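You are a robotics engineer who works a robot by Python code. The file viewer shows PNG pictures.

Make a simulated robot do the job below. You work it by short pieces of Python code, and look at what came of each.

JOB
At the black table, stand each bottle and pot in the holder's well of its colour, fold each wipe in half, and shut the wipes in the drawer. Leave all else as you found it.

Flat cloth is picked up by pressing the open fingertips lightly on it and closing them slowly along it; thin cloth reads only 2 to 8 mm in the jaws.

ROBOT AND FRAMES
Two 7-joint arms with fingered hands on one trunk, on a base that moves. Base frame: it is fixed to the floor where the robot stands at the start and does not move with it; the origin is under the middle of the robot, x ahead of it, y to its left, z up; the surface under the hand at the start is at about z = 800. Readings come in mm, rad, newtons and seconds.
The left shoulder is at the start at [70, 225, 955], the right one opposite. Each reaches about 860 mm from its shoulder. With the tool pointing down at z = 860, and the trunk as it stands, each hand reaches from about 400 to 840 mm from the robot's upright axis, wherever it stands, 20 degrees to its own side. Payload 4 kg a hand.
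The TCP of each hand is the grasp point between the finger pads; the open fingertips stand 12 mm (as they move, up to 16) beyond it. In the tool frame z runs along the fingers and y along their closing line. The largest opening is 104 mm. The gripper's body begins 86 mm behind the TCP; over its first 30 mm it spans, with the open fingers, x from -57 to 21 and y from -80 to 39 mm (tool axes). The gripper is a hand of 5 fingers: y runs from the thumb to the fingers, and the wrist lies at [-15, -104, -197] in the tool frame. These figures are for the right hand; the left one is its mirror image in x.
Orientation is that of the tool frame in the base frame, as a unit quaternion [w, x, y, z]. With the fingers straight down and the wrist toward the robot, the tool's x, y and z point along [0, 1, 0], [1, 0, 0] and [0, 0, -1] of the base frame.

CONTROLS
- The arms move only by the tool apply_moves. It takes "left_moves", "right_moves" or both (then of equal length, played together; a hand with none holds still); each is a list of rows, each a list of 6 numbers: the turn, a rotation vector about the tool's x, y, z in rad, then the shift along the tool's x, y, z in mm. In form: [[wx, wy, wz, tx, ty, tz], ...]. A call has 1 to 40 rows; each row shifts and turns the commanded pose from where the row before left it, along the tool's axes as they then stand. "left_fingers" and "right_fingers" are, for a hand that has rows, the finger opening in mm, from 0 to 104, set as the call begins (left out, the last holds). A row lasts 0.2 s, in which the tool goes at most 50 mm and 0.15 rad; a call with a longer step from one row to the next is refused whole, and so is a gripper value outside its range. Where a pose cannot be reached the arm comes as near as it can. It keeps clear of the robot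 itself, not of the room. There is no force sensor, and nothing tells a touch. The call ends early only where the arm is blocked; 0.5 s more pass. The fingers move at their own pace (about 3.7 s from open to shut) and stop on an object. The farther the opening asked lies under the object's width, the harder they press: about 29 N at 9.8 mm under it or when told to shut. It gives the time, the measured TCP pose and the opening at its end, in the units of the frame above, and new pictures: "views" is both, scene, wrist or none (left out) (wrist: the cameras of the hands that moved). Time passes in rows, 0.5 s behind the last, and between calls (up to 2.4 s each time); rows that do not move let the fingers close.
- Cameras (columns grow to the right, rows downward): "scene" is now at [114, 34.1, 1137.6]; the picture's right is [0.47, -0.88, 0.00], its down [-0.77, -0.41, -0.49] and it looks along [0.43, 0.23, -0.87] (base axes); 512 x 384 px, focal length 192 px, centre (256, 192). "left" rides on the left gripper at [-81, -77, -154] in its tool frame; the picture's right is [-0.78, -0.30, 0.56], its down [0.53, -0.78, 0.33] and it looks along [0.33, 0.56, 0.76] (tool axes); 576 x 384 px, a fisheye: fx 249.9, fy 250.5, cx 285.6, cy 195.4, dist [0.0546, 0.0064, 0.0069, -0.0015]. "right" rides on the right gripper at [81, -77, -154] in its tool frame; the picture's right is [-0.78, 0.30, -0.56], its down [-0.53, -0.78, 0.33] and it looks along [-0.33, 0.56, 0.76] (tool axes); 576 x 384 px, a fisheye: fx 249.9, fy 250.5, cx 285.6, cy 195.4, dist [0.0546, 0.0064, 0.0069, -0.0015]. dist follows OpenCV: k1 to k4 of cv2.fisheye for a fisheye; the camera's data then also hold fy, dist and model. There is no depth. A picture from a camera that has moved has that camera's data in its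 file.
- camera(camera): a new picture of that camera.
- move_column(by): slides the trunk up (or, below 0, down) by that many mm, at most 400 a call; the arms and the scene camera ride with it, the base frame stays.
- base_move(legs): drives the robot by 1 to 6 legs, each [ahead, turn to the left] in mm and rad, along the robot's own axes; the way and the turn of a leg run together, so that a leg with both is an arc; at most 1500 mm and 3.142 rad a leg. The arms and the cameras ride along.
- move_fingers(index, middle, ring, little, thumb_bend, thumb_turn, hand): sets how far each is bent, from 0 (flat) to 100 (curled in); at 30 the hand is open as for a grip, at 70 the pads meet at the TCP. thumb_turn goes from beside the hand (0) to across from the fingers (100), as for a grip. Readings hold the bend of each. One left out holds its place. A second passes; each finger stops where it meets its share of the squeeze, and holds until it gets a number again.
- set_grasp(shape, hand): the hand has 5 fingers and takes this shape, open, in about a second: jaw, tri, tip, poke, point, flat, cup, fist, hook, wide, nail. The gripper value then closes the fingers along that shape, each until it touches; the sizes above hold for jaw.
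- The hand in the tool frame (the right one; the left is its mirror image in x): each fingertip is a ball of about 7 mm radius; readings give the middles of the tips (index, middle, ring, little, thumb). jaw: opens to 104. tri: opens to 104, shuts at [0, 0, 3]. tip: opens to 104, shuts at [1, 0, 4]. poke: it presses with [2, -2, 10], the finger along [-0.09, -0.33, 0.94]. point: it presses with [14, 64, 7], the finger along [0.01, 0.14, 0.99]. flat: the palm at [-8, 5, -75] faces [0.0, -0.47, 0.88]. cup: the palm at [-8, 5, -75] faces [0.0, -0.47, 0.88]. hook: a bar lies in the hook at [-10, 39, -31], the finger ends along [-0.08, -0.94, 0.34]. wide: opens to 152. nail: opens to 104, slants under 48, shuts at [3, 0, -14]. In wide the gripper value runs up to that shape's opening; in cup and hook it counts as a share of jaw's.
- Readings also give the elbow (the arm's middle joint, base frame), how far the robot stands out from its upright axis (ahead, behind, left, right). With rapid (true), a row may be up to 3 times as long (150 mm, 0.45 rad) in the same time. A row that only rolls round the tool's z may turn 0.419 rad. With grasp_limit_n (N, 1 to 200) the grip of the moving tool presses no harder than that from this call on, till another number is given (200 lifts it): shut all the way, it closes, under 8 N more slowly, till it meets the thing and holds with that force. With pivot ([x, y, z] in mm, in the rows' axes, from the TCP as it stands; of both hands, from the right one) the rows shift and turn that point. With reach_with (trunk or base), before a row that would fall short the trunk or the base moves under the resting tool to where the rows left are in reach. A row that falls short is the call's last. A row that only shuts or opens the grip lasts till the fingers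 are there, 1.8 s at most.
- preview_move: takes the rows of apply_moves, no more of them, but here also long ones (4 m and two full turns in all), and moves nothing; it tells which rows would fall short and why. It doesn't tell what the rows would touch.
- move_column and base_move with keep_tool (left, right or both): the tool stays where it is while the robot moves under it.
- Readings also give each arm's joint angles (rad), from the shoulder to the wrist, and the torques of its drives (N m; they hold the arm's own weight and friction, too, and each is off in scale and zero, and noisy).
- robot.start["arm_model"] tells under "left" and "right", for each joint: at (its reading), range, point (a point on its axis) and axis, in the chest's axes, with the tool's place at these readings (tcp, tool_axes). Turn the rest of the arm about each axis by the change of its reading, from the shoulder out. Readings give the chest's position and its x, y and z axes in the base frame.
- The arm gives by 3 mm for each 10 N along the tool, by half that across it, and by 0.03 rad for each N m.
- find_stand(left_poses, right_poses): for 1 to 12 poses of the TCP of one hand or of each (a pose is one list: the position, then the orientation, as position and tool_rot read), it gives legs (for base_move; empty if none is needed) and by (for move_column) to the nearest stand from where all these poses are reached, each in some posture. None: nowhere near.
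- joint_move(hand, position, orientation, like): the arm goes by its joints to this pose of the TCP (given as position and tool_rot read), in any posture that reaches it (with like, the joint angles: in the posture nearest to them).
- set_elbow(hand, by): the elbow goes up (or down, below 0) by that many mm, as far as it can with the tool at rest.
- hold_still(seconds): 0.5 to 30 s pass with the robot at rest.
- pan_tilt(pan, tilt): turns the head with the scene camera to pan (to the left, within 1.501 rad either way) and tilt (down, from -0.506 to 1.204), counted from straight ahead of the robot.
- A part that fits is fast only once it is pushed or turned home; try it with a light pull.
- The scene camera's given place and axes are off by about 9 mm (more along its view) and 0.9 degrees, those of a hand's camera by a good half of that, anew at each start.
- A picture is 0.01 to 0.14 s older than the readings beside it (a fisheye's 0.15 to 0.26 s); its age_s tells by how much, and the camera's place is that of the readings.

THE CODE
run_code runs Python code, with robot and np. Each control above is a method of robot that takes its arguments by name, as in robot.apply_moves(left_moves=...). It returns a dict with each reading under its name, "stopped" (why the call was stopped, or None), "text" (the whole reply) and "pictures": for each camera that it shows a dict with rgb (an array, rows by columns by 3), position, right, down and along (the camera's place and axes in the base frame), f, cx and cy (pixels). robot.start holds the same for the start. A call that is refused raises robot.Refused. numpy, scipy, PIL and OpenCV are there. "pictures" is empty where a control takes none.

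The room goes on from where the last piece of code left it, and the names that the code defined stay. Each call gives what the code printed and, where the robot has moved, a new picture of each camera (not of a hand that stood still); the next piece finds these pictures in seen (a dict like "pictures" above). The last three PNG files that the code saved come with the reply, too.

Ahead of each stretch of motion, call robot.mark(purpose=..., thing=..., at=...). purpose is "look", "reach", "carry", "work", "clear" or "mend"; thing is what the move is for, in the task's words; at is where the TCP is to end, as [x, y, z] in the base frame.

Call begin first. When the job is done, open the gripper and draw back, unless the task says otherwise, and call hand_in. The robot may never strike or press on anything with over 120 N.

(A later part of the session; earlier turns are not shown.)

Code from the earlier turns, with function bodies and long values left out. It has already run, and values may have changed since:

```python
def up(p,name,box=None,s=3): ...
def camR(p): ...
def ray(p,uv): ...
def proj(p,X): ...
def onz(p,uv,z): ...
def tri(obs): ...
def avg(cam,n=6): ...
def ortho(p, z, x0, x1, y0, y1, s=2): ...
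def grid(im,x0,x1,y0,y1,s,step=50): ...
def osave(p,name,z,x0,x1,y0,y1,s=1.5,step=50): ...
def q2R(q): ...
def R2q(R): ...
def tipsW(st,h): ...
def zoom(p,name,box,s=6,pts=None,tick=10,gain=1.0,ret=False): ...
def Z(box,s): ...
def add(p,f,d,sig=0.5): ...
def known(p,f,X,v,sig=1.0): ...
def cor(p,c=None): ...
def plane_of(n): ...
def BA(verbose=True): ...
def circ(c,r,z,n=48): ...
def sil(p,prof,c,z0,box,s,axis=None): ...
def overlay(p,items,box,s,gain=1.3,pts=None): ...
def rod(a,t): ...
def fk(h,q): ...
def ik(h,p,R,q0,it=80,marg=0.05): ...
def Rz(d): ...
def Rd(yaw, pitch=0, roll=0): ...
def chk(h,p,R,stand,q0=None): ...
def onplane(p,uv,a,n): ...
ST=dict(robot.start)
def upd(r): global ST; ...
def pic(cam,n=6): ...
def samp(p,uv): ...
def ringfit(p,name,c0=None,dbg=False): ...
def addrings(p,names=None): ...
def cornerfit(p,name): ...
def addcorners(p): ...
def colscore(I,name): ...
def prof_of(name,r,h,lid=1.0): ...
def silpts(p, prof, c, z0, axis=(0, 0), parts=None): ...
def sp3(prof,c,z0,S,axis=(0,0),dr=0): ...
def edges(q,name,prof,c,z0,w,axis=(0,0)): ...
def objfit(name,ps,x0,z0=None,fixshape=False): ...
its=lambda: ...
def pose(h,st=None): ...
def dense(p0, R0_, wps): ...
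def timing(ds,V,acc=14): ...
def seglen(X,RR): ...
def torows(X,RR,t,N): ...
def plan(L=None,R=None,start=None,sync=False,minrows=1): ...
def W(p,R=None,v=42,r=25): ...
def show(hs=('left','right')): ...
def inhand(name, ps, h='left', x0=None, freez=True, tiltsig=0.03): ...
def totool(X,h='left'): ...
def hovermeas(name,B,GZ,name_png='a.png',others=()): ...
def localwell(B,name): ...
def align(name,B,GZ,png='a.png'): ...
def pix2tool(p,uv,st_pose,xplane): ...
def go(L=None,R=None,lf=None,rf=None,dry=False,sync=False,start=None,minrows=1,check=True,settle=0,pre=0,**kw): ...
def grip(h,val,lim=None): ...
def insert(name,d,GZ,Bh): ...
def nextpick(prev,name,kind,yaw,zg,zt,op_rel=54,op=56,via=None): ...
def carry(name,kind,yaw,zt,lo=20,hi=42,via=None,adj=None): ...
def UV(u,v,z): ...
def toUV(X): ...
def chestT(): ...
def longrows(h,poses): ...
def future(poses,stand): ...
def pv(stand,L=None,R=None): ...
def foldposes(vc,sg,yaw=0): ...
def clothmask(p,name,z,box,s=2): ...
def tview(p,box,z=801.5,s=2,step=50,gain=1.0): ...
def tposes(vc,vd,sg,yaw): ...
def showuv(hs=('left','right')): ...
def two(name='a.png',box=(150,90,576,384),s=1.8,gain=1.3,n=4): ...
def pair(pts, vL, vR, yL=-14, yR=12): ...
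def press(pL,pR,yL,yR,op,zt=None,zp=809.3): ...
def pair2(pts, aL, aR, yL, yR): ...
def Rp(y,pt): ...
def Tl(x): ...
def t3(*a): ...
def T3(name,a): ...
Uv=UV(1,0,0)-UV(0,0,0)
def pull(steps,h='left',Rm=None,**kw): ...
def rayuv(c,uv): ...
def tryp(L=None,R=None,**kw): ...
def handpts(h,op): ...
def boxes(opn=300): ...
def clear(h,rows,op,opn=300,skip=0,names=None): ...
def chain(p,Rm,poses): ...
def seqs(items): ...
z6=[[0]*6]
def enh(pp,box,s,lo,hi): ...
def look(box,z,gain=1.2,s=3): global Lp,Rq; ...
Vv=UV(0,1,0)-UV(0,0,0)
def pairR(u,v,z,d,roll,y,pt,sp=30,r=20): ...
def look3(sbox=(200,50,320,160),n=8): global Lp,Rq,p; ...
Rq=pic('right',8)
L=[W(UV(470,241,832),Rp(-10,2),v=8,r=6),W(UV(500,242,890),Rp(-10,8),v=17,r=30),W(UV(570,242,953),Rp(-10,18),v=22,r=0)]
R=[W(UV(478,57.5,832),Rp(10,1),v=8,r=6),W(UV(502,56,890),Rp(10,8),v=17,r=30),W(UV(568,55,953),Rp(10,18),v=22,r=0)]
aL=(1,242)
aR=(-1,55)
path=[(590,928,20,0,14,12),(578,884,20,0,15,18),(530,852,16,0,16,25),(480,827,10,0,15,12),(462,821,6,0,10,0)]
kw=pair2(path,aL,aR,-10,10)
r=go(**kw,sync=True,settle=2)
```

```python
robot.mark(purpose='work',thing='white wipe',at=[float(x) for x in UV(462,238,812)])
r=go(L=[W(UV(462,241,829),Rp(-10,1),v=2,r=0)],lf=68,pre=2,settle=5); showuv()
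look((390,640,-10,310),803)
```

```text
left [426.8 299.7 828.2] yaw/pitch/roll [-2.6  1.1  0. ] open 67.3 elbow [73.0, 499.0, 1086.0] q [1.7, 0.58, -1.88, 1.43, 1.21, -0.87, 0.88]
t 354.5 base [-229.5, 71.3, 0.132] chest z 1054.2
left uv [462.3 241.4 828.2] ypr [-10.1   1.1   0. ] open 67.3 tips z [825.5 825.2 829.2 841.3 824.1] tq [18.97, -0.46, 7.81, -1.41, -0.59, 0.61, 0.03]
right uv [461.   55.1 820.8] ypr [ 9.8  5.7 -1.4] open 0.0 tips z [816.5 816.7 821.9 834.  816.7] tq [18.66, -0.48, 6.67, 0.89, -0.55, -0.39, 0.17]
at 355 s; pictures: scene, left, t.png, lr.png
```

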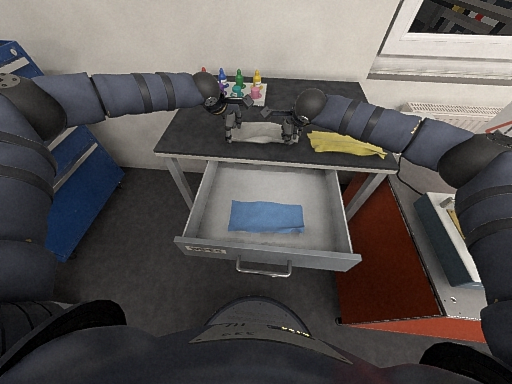

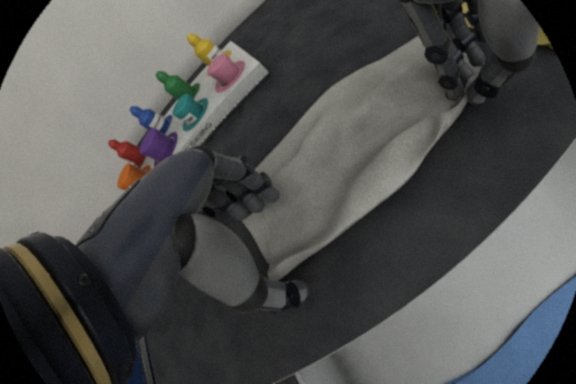

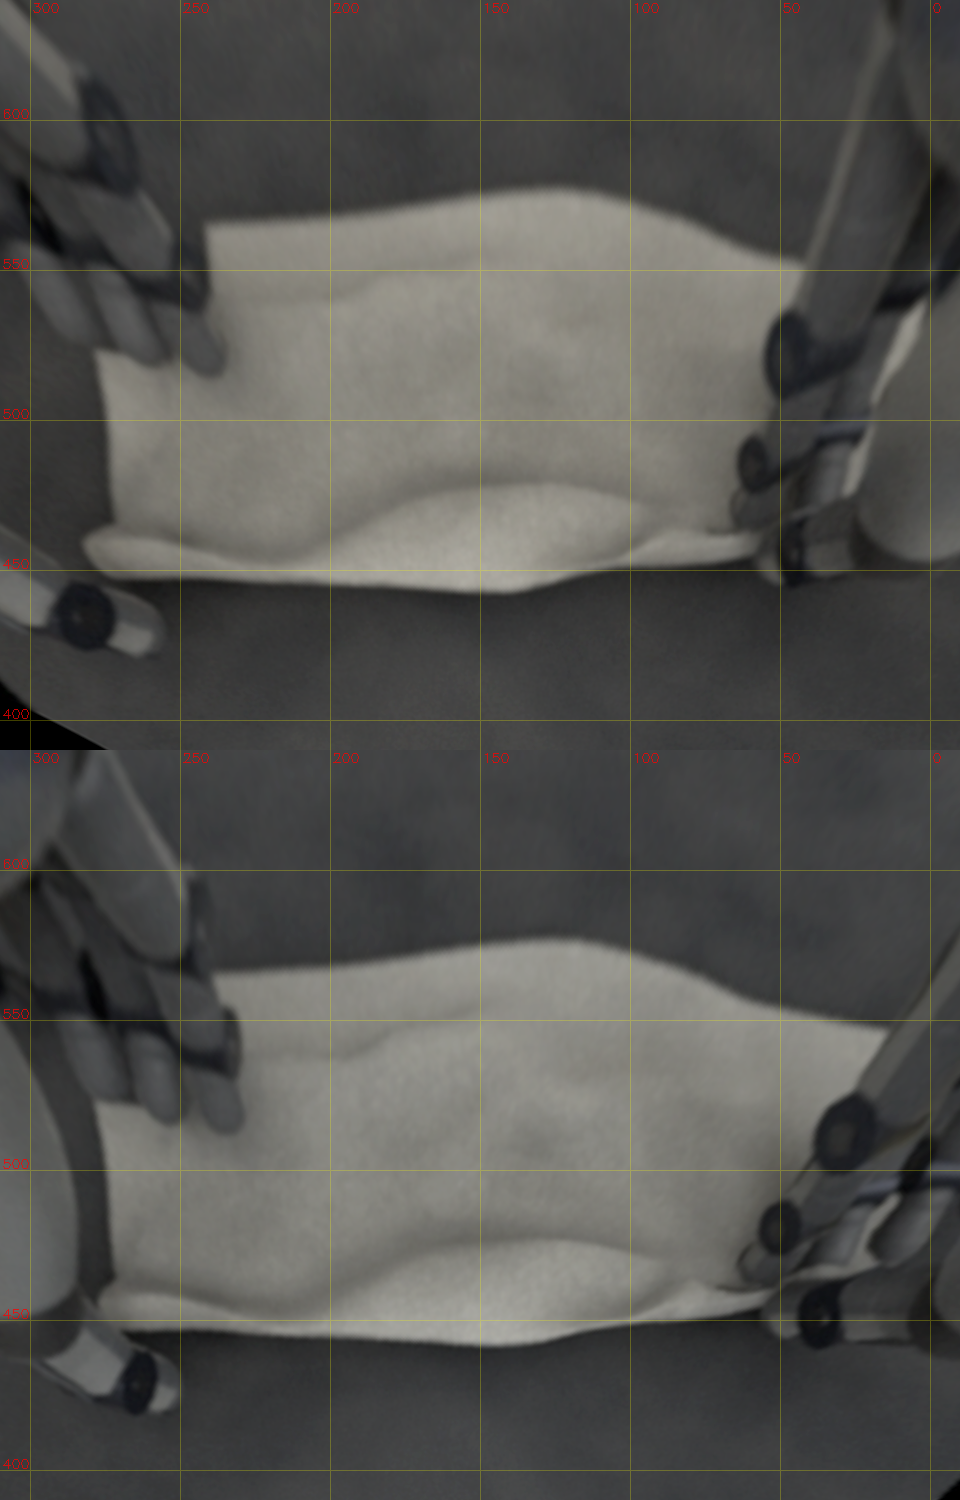

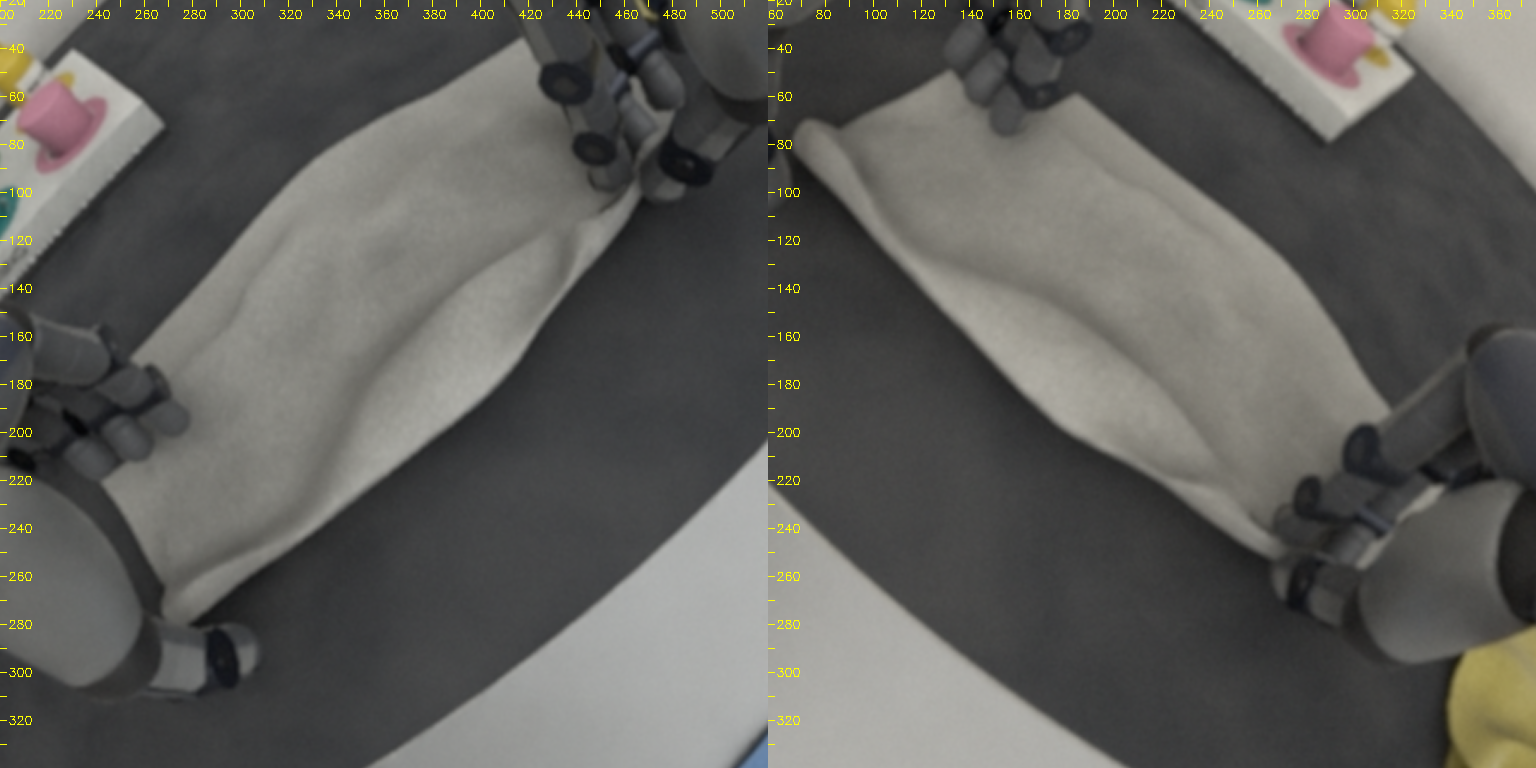

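```python
go(L=[W(UV(462,239,820),Rp(-10,1.5),v=7,r=2),W(UV(462,239,810.8),Rp(-10,1.5),v=5,r=0)])
showuv(['left'])
Rl=Rp(-10,1.5); d=Rl.T@(Uv*(-13)+Vv*12)
rows=[[0,0,0]+(d/10).tolist()]*10+z6*5
r=upd(robot.apply_moves(left_moves=rows,left_fingers=0,grasp_limit_n=18)); print(r['stopped'])
showuv(); print(ST['left_fingertips'])
look((390,640,-10,310),803)
zoom(Rq,'r.png',(30,20,190,140),s=6,gain=1.5)
```

```text
left [426.6 297.6 812.7] yaw/pitch/roll [-2.6  1.7  0.1] open 67.7 elbow [75.0, 498.0, 1078.0] q [1.67, 0.57, -1.88, 1.44, 1.15, -0.84, 0.92]
t 355.7 base [-229.5, 71.3, 0.132] chest z 1054.2
left uv [461.8 239.4 812.7] ypr [-10.1   1.7   0.1] open 67.7 tips z [810.4 810.1 814.2 826.3 808.2] tq [16.85, -0.06, 6.51, -0.5, -0.36, 0.41, 0.07]
None
left uv [448.2 249.2 813.4] ypr [-10.3   1.8   0. ] open 0.0 tips z [808.8 810.6 812.1 825.1 808.7] tq [15.47, 1.56, 5.23, -2.27, -0.86, -0.45, -0.15]
right uv [460.   55.1 821.6] ypr [ 9.8  5.8 -1.1] open 0.0 tips z [818.2 817.4 822.6 834.6 817.4] tq [18.95, 0.71, 5.87, 0.1, -0.77, 0.01, 0.11]
[[-0.6, 6.0, 4.8], [12.0, 4.8, 3.0], [26.9, -0.2, 1.3], [42.7, 2.5, -11.6], [1.5, -8.4, 4.4]]
at 359 s; pictures: scene, left, t.png, lr.png, r.png
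```

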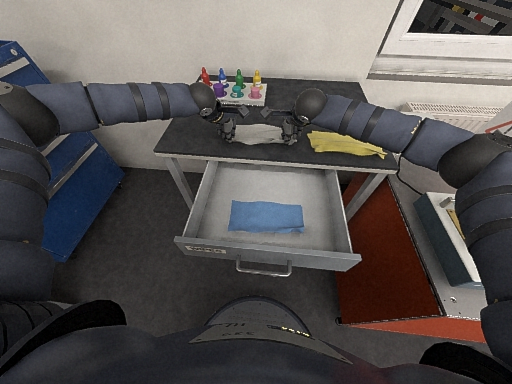

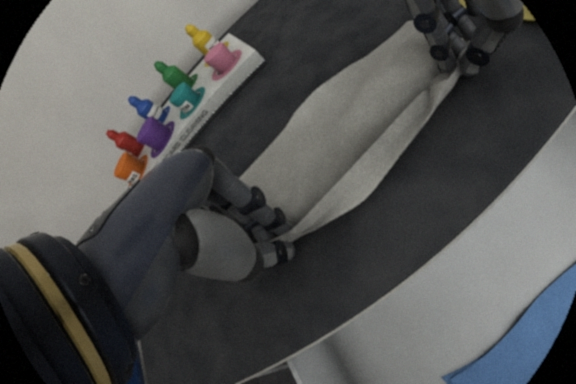

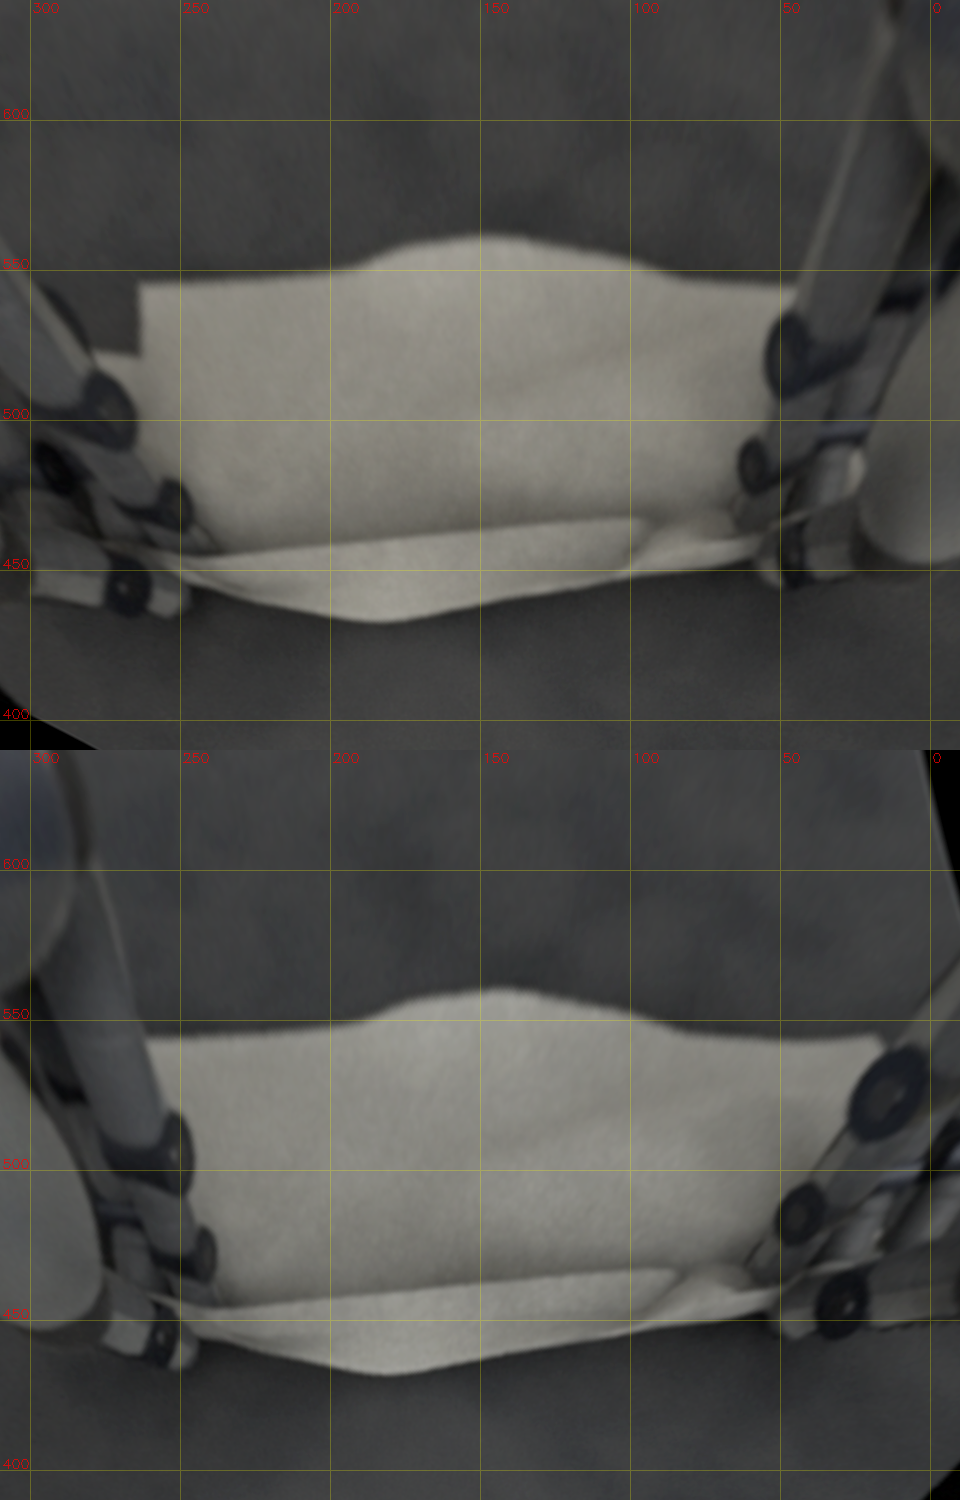

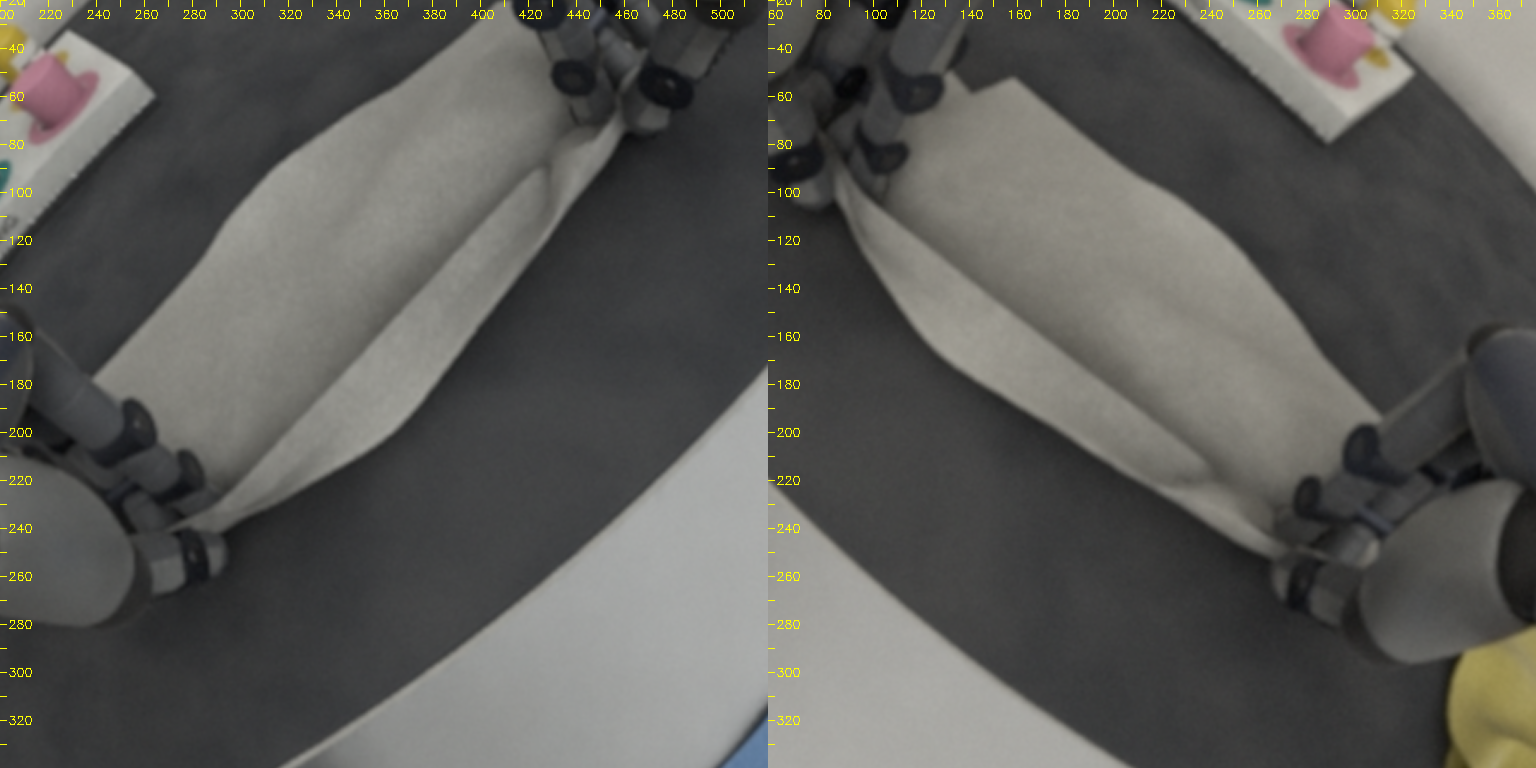

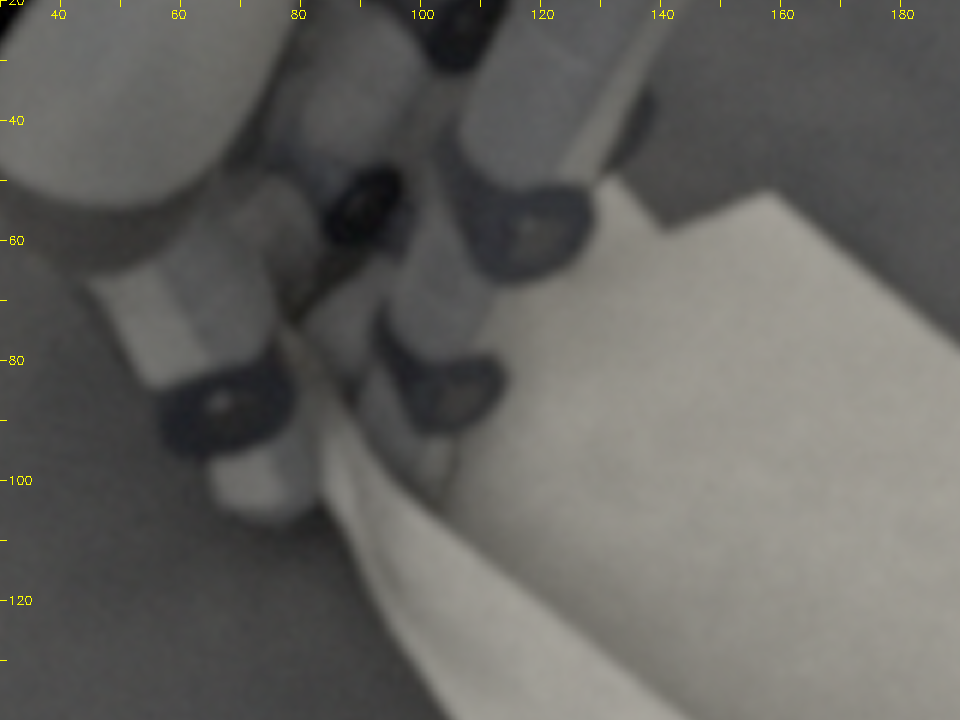

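```python
def pairs(path,yL=-10,yR=10):
    # (uL,vL,uR,vR,z,pitch,speed,radius)
    return dict(L=[W(UV(q[0],q[1],q[4]),Rp(yL,q[5]),v=q[6],r=q[7]) for q in path],R=[W(UV(q[2],q[3],q[4]),Rp(yR,q[5]),v=q[6],r=q[7]) for q in path])
L=[W(UV(446,248,831),Rp(-10,4),v=8,r=6)]; R=[W(UV(455,55.5,829),Rp(10,6),v=8,r=6)]
path=[(398,245,402,54,838,9,15,20),(350,243,352,52,828,12,16,25),(307,242,308,51,780,12,17,25),(288,242,289,51,745,10,16,22),(260,242,261,51,714,7,15,18),(234,242,235,51,701,5,11,0)]
kw=pairs(path); kw['L']=L+kw['L']; kw['R']=R+kw['R']
print(tryp(**kw,sync=True))
pl=plan(kw['L'],kw['R'],None,True,1)
for h in ('left','right'): print(h,clear(h,pl[h][0],0,skip=3)); print(h,clear(h,pl[h][0],48,skip=len(pl[h][0])-1))
```

```text
(21, 'every row is in reach')
left {'sideL': (32.0, 19, [45.0, 48.0, -50.0]), 'floor': (16.3, 20, [-0.0, -8.0, 3.0]), 'table': (15.2, 11, [43.0, 35.0, -14.0])}
left {'sideL': (32.0, 20, [45.0, 48.0, -50.0]), 'floor': (14.3, 20, [-0.0, -32.0, 3.0])}
right {'floor': (16.3, 20, [0.0, -8.0, 3.0]), 'table': (14.2, 11, [-43.0, 35.0, -14.0])}
right {'floor': (14.3, 20, [0.0, -32.0, 3.0])}
at 359 s; pictures: scene
```

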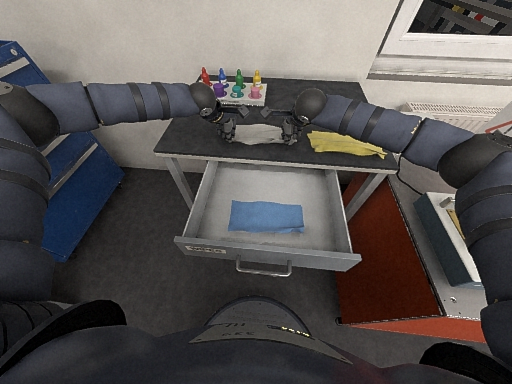

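```python
robot.mark(purpose='carry',thing='white wipe',at=[float(x) for x in UV(234,242,701)])
r=go(L=[W(UV(446,247,833),Rp(-10,4),v=8,r=6),W(UV(396,243,841),Rp(-10,9),v=15,r=0)],R=[W(UV(455,55.5,829),Rp(10,6),v=8,r=6),W(UV(400,54,838),Rp(10,9),v=15,r=0)],sync=True,settle=1)
showuv()
look((350,600,-10,310),803)
```

```text
left [361.7 295.2 838.7] yaw/pitch/roll [-2.6  8.2  1.7] open 0.0 elbow [34.0, 540.0, 1092.0] q [1.75, 0.75, -1.91, 1.84, 0.87, -0.95, 1.22]
right [389.9 105.7 837.1] yaw/pitch/roll [17.6  8.7 -1.4] open 0.0 elbow [184.0, -244.0, 1029.0] q [1.49, 0.48, -1.58, 1.72, -2.4, 1.21, -1.93]
t 361.0 base [-229.5, 71.3, 0.132] chest z 1053.8
left uv [397.1 245.5 838.7] ypr [-10.1   8.2   1.7] open 0.0 tips z [833.6 836.8 838.2 851.8 833.2] tq [16.9, -1.12, 8.22, -1.53, -0.69, 0.32, -0.02]
right uv [400.4  53.9 837.1] ypr [10.1  8.7 -1.4] open 0.0 tips z [834.4 831.9 838.2 850.4 831.7] tq [18.45, -0.4, 6.41, 0.59, -0.67, -0.2, 0.12]
at 361 s; pictures: scene, right, left, t.png, lr.png
```

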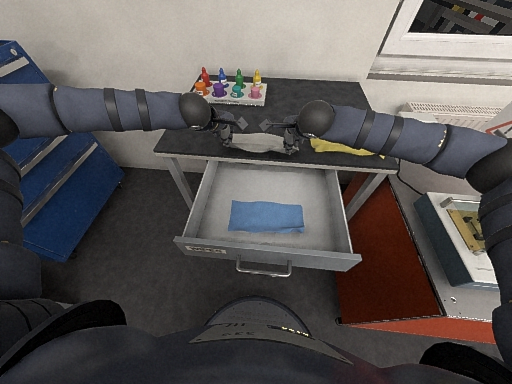

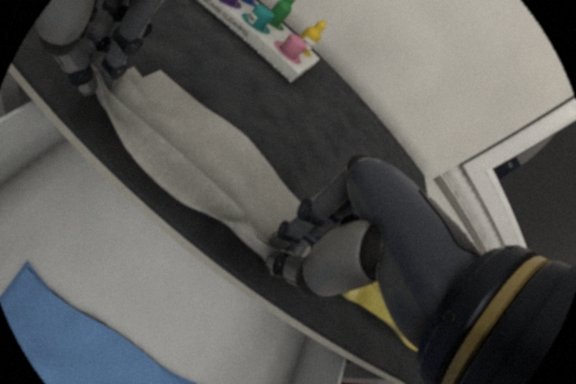

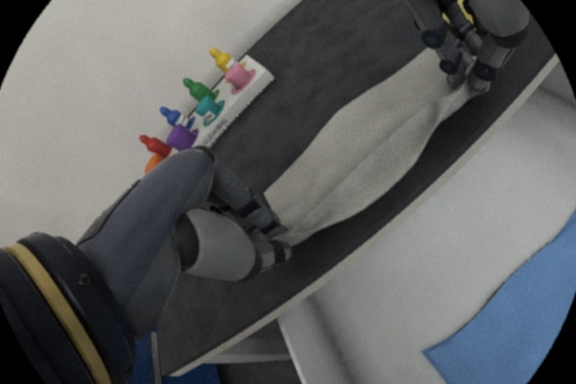

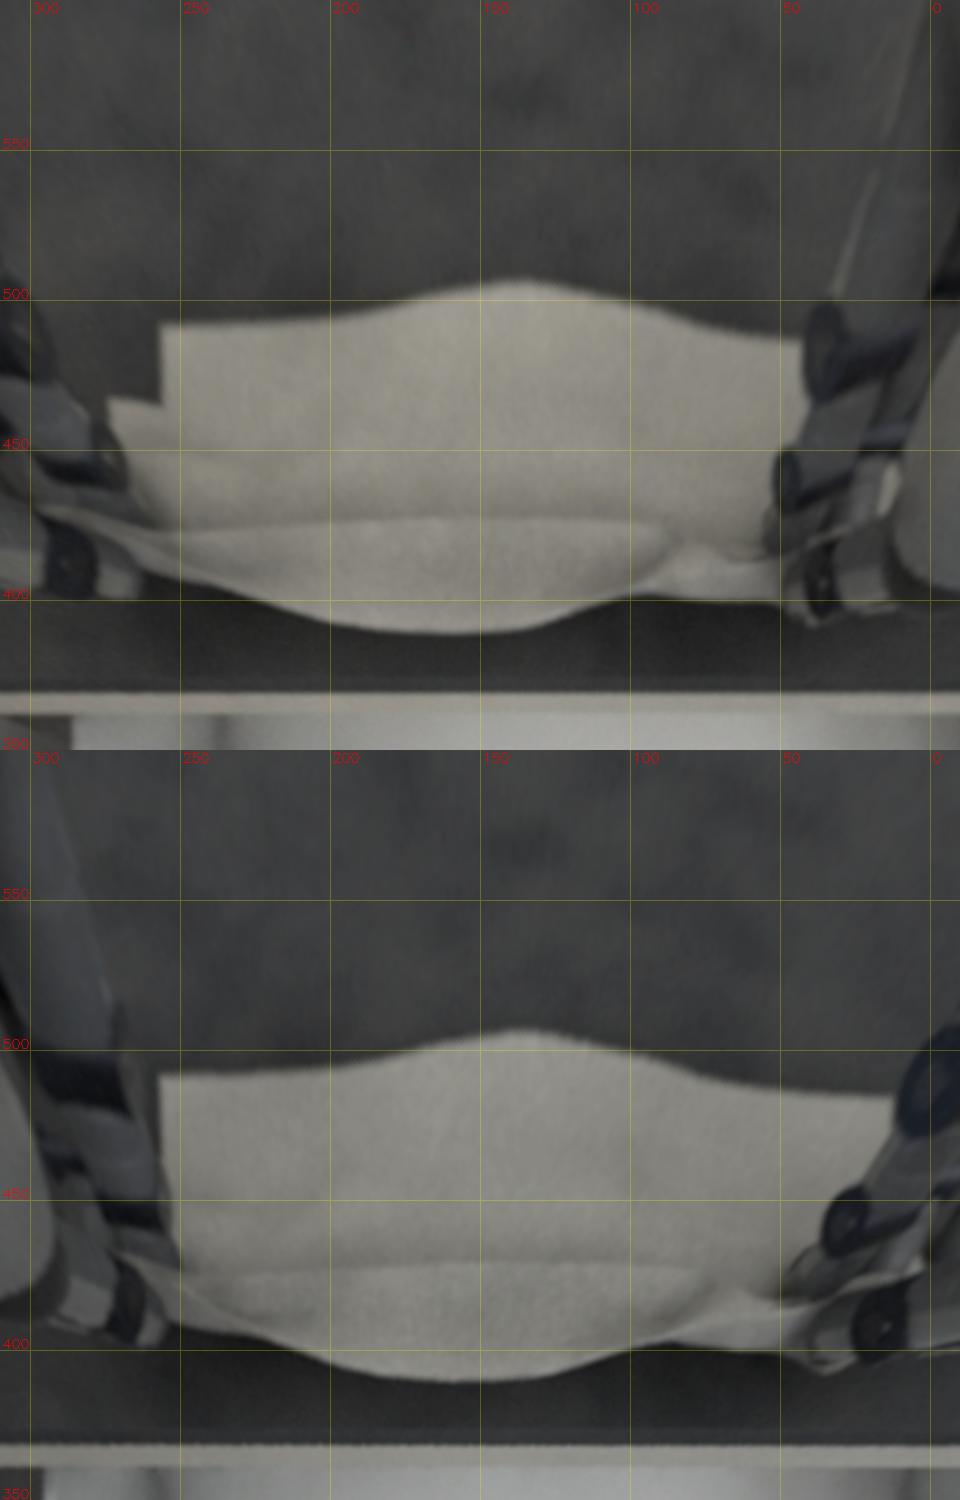

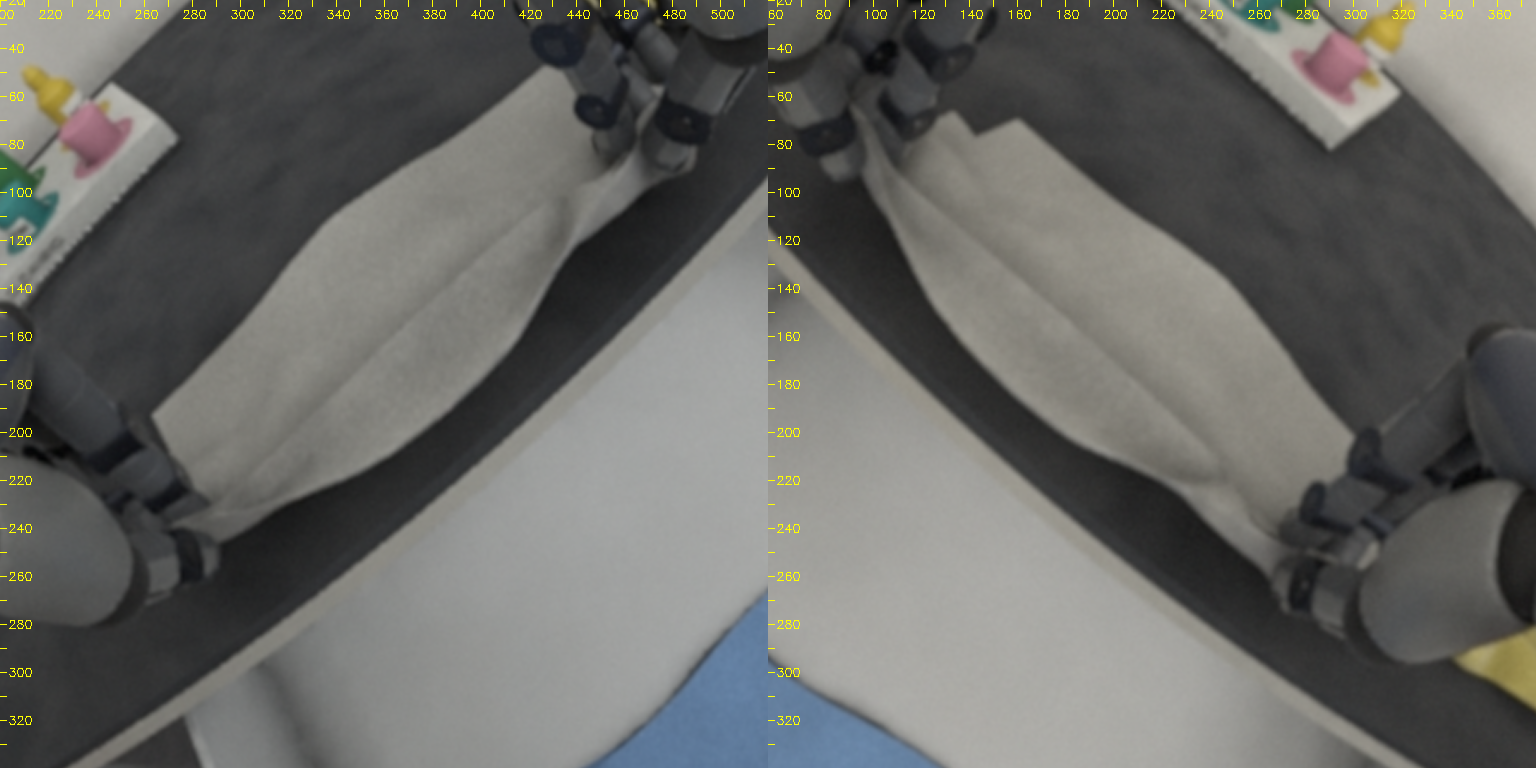

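```python
showuv()
path=[(350,243,352,52,828,12,16,25),(307,242,308,51,780,12,17,25),(288,242,289,51,745,10,16,22),(260,242,261,51,714,7,15,18),(234,242,235,51,701,5,11,0)]
pp=pairs(path)
print(tryp(pp['L'],pp['R'],sync=True))
```

```text
left uv [397.1 245.5 838.7] ypr [-10.1   8.2   1.7] open 0.0 tips z [833.6 836.8 838.2 851.8 833.2] tq [16.9, -1.12, 8.22, -1.53, -0.69, 0.32, -0.02]
right uv [400.4  53.9 837.1] ypr [10.1  8.7 -1.4] open 0.0 tips z [834.4 831.9 838.2 850.4 831.7] tq [18.45, -0.4, 6.41, 0.59, -0.67, -0.2, 0.12]
(16, 'every row is in reach')
at 361 s; pictures: scene
```

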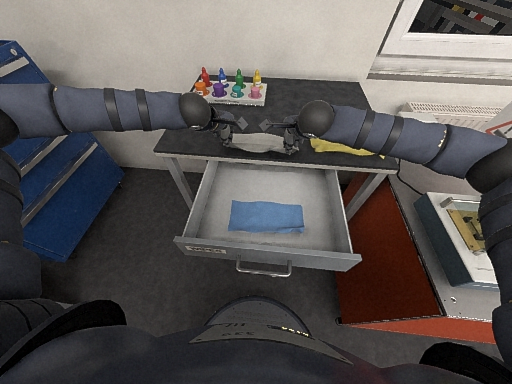

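```python
robot.mark(purpose="carry",thing="white wipe",at=UV(234,242,701).tolist())
r=go(**pairs(path),sync=True,settle=2)
print(r['stopped']); showuv()
look3((190,120,350,260))
```

```text
left [201.2 270.2 699.8] yaw/pitch/roll [-2.4  5.3  0.9] open 0.0 elbow [6.0, 563.0, 1010.0] q [1.41, 0.85, -2.04, 2.23, 0.3, -1.15, 1.66]
right [227.1  80.4 700.6] yaw/pitch/roll [17.5  5.2 -1.1] open 0.0 elbow [156.0, -268.9, 947.0] q [1.2, 0.56, -1.78, 2.12, -2.8, 1.4, -1.55]
t 364.7 base [-229.5, 71.3, 0.132] chest z 1054.9
None
left uv [234.7 241.6 699.8] ypr [-9.9  5.3  0.9] open 0.0 tips z [694.4 697.5 698.9 712.3 694.7] tq [13.01, 0.83, 6.04, 1.54, -0.72, -0.07, -0.04]
right uv [235.7  50.1 700.6] ypr [10.   5.2 -1.1] open 0.0 tips z [697.9 695.3 701.6 713.6 696.1] tq [13.44, -0.2, 5.05, 2.67, -0.66, -0.03, 0.13]
at 365 s; pictures: scene, right, left, lr.png, s.png
```

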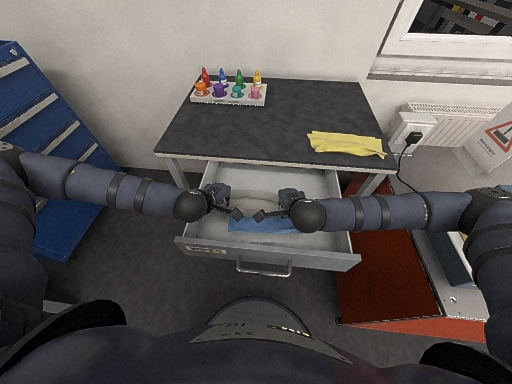

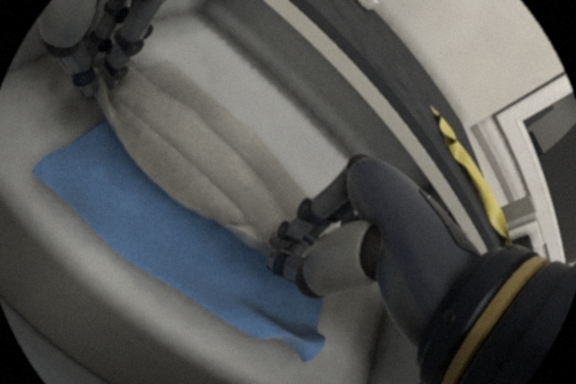

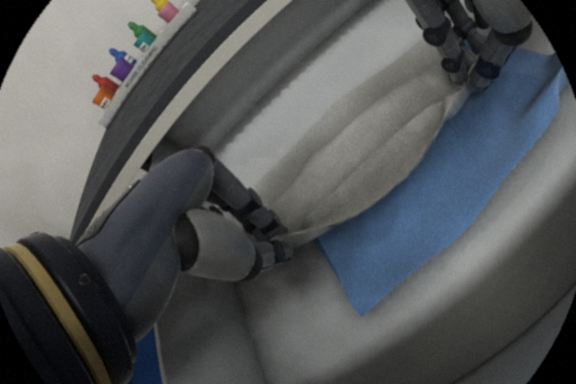

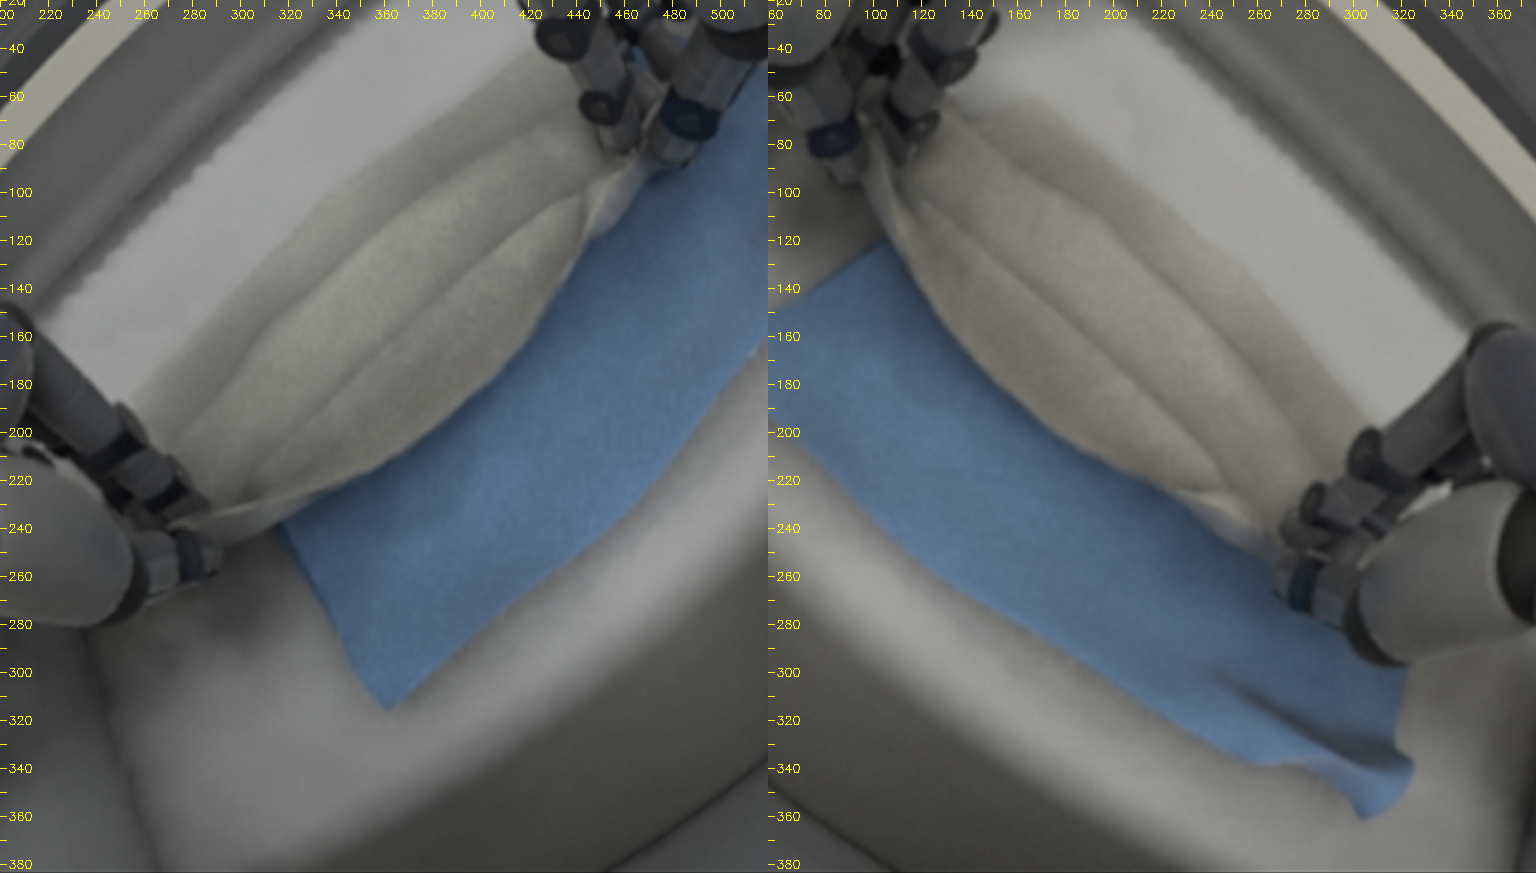

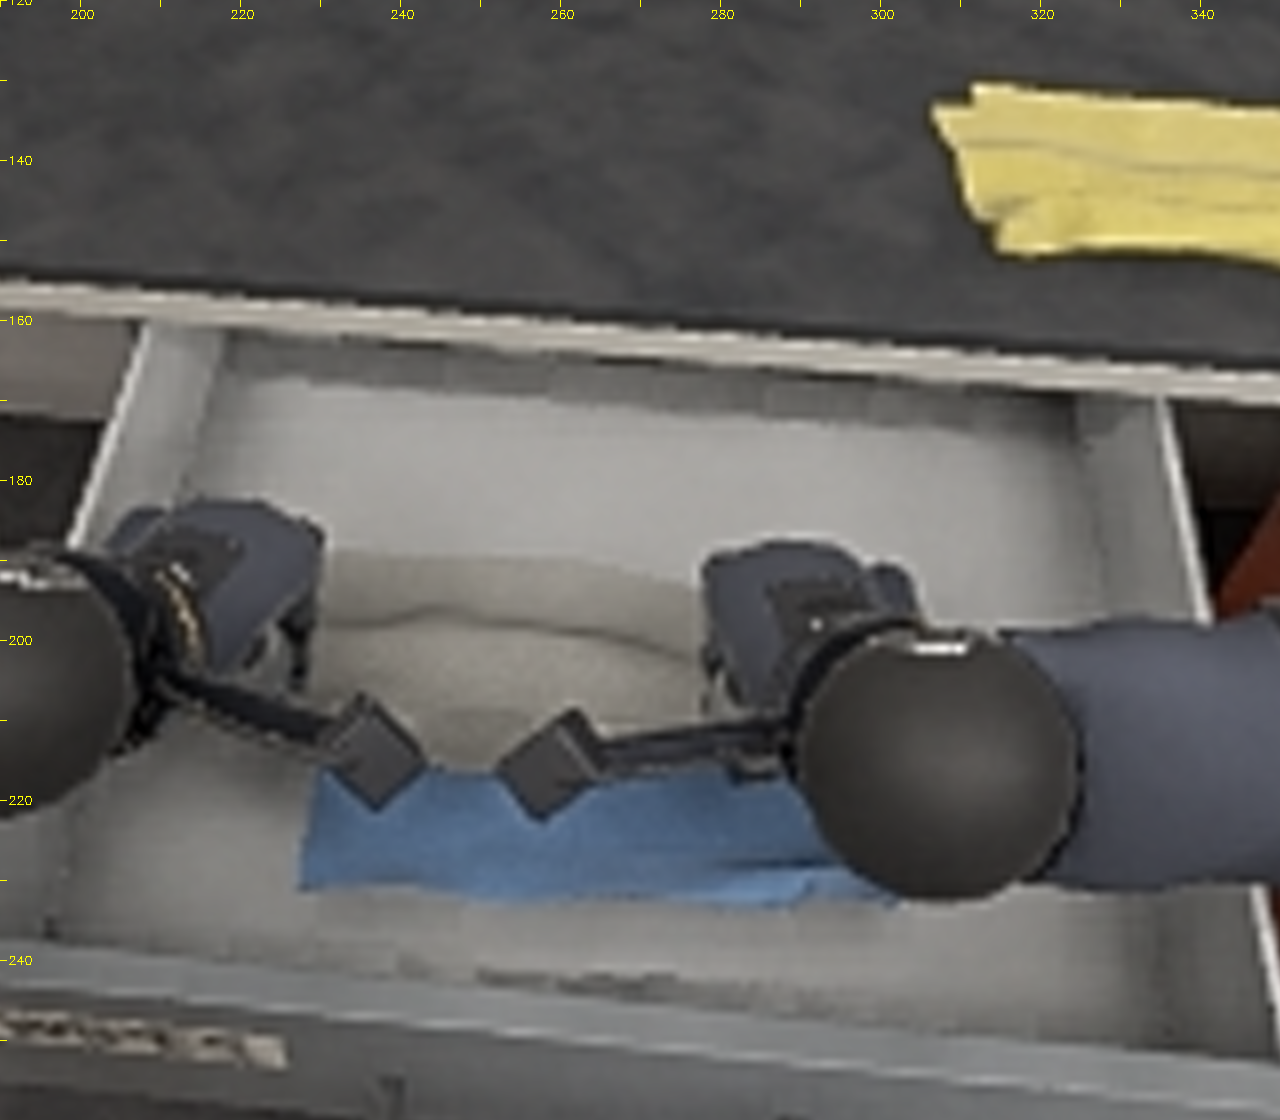

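```python
look((140,420,-60,330),677,gain=1.3)
```

```text
at 365 s; pictures: t.png, lr.png
```

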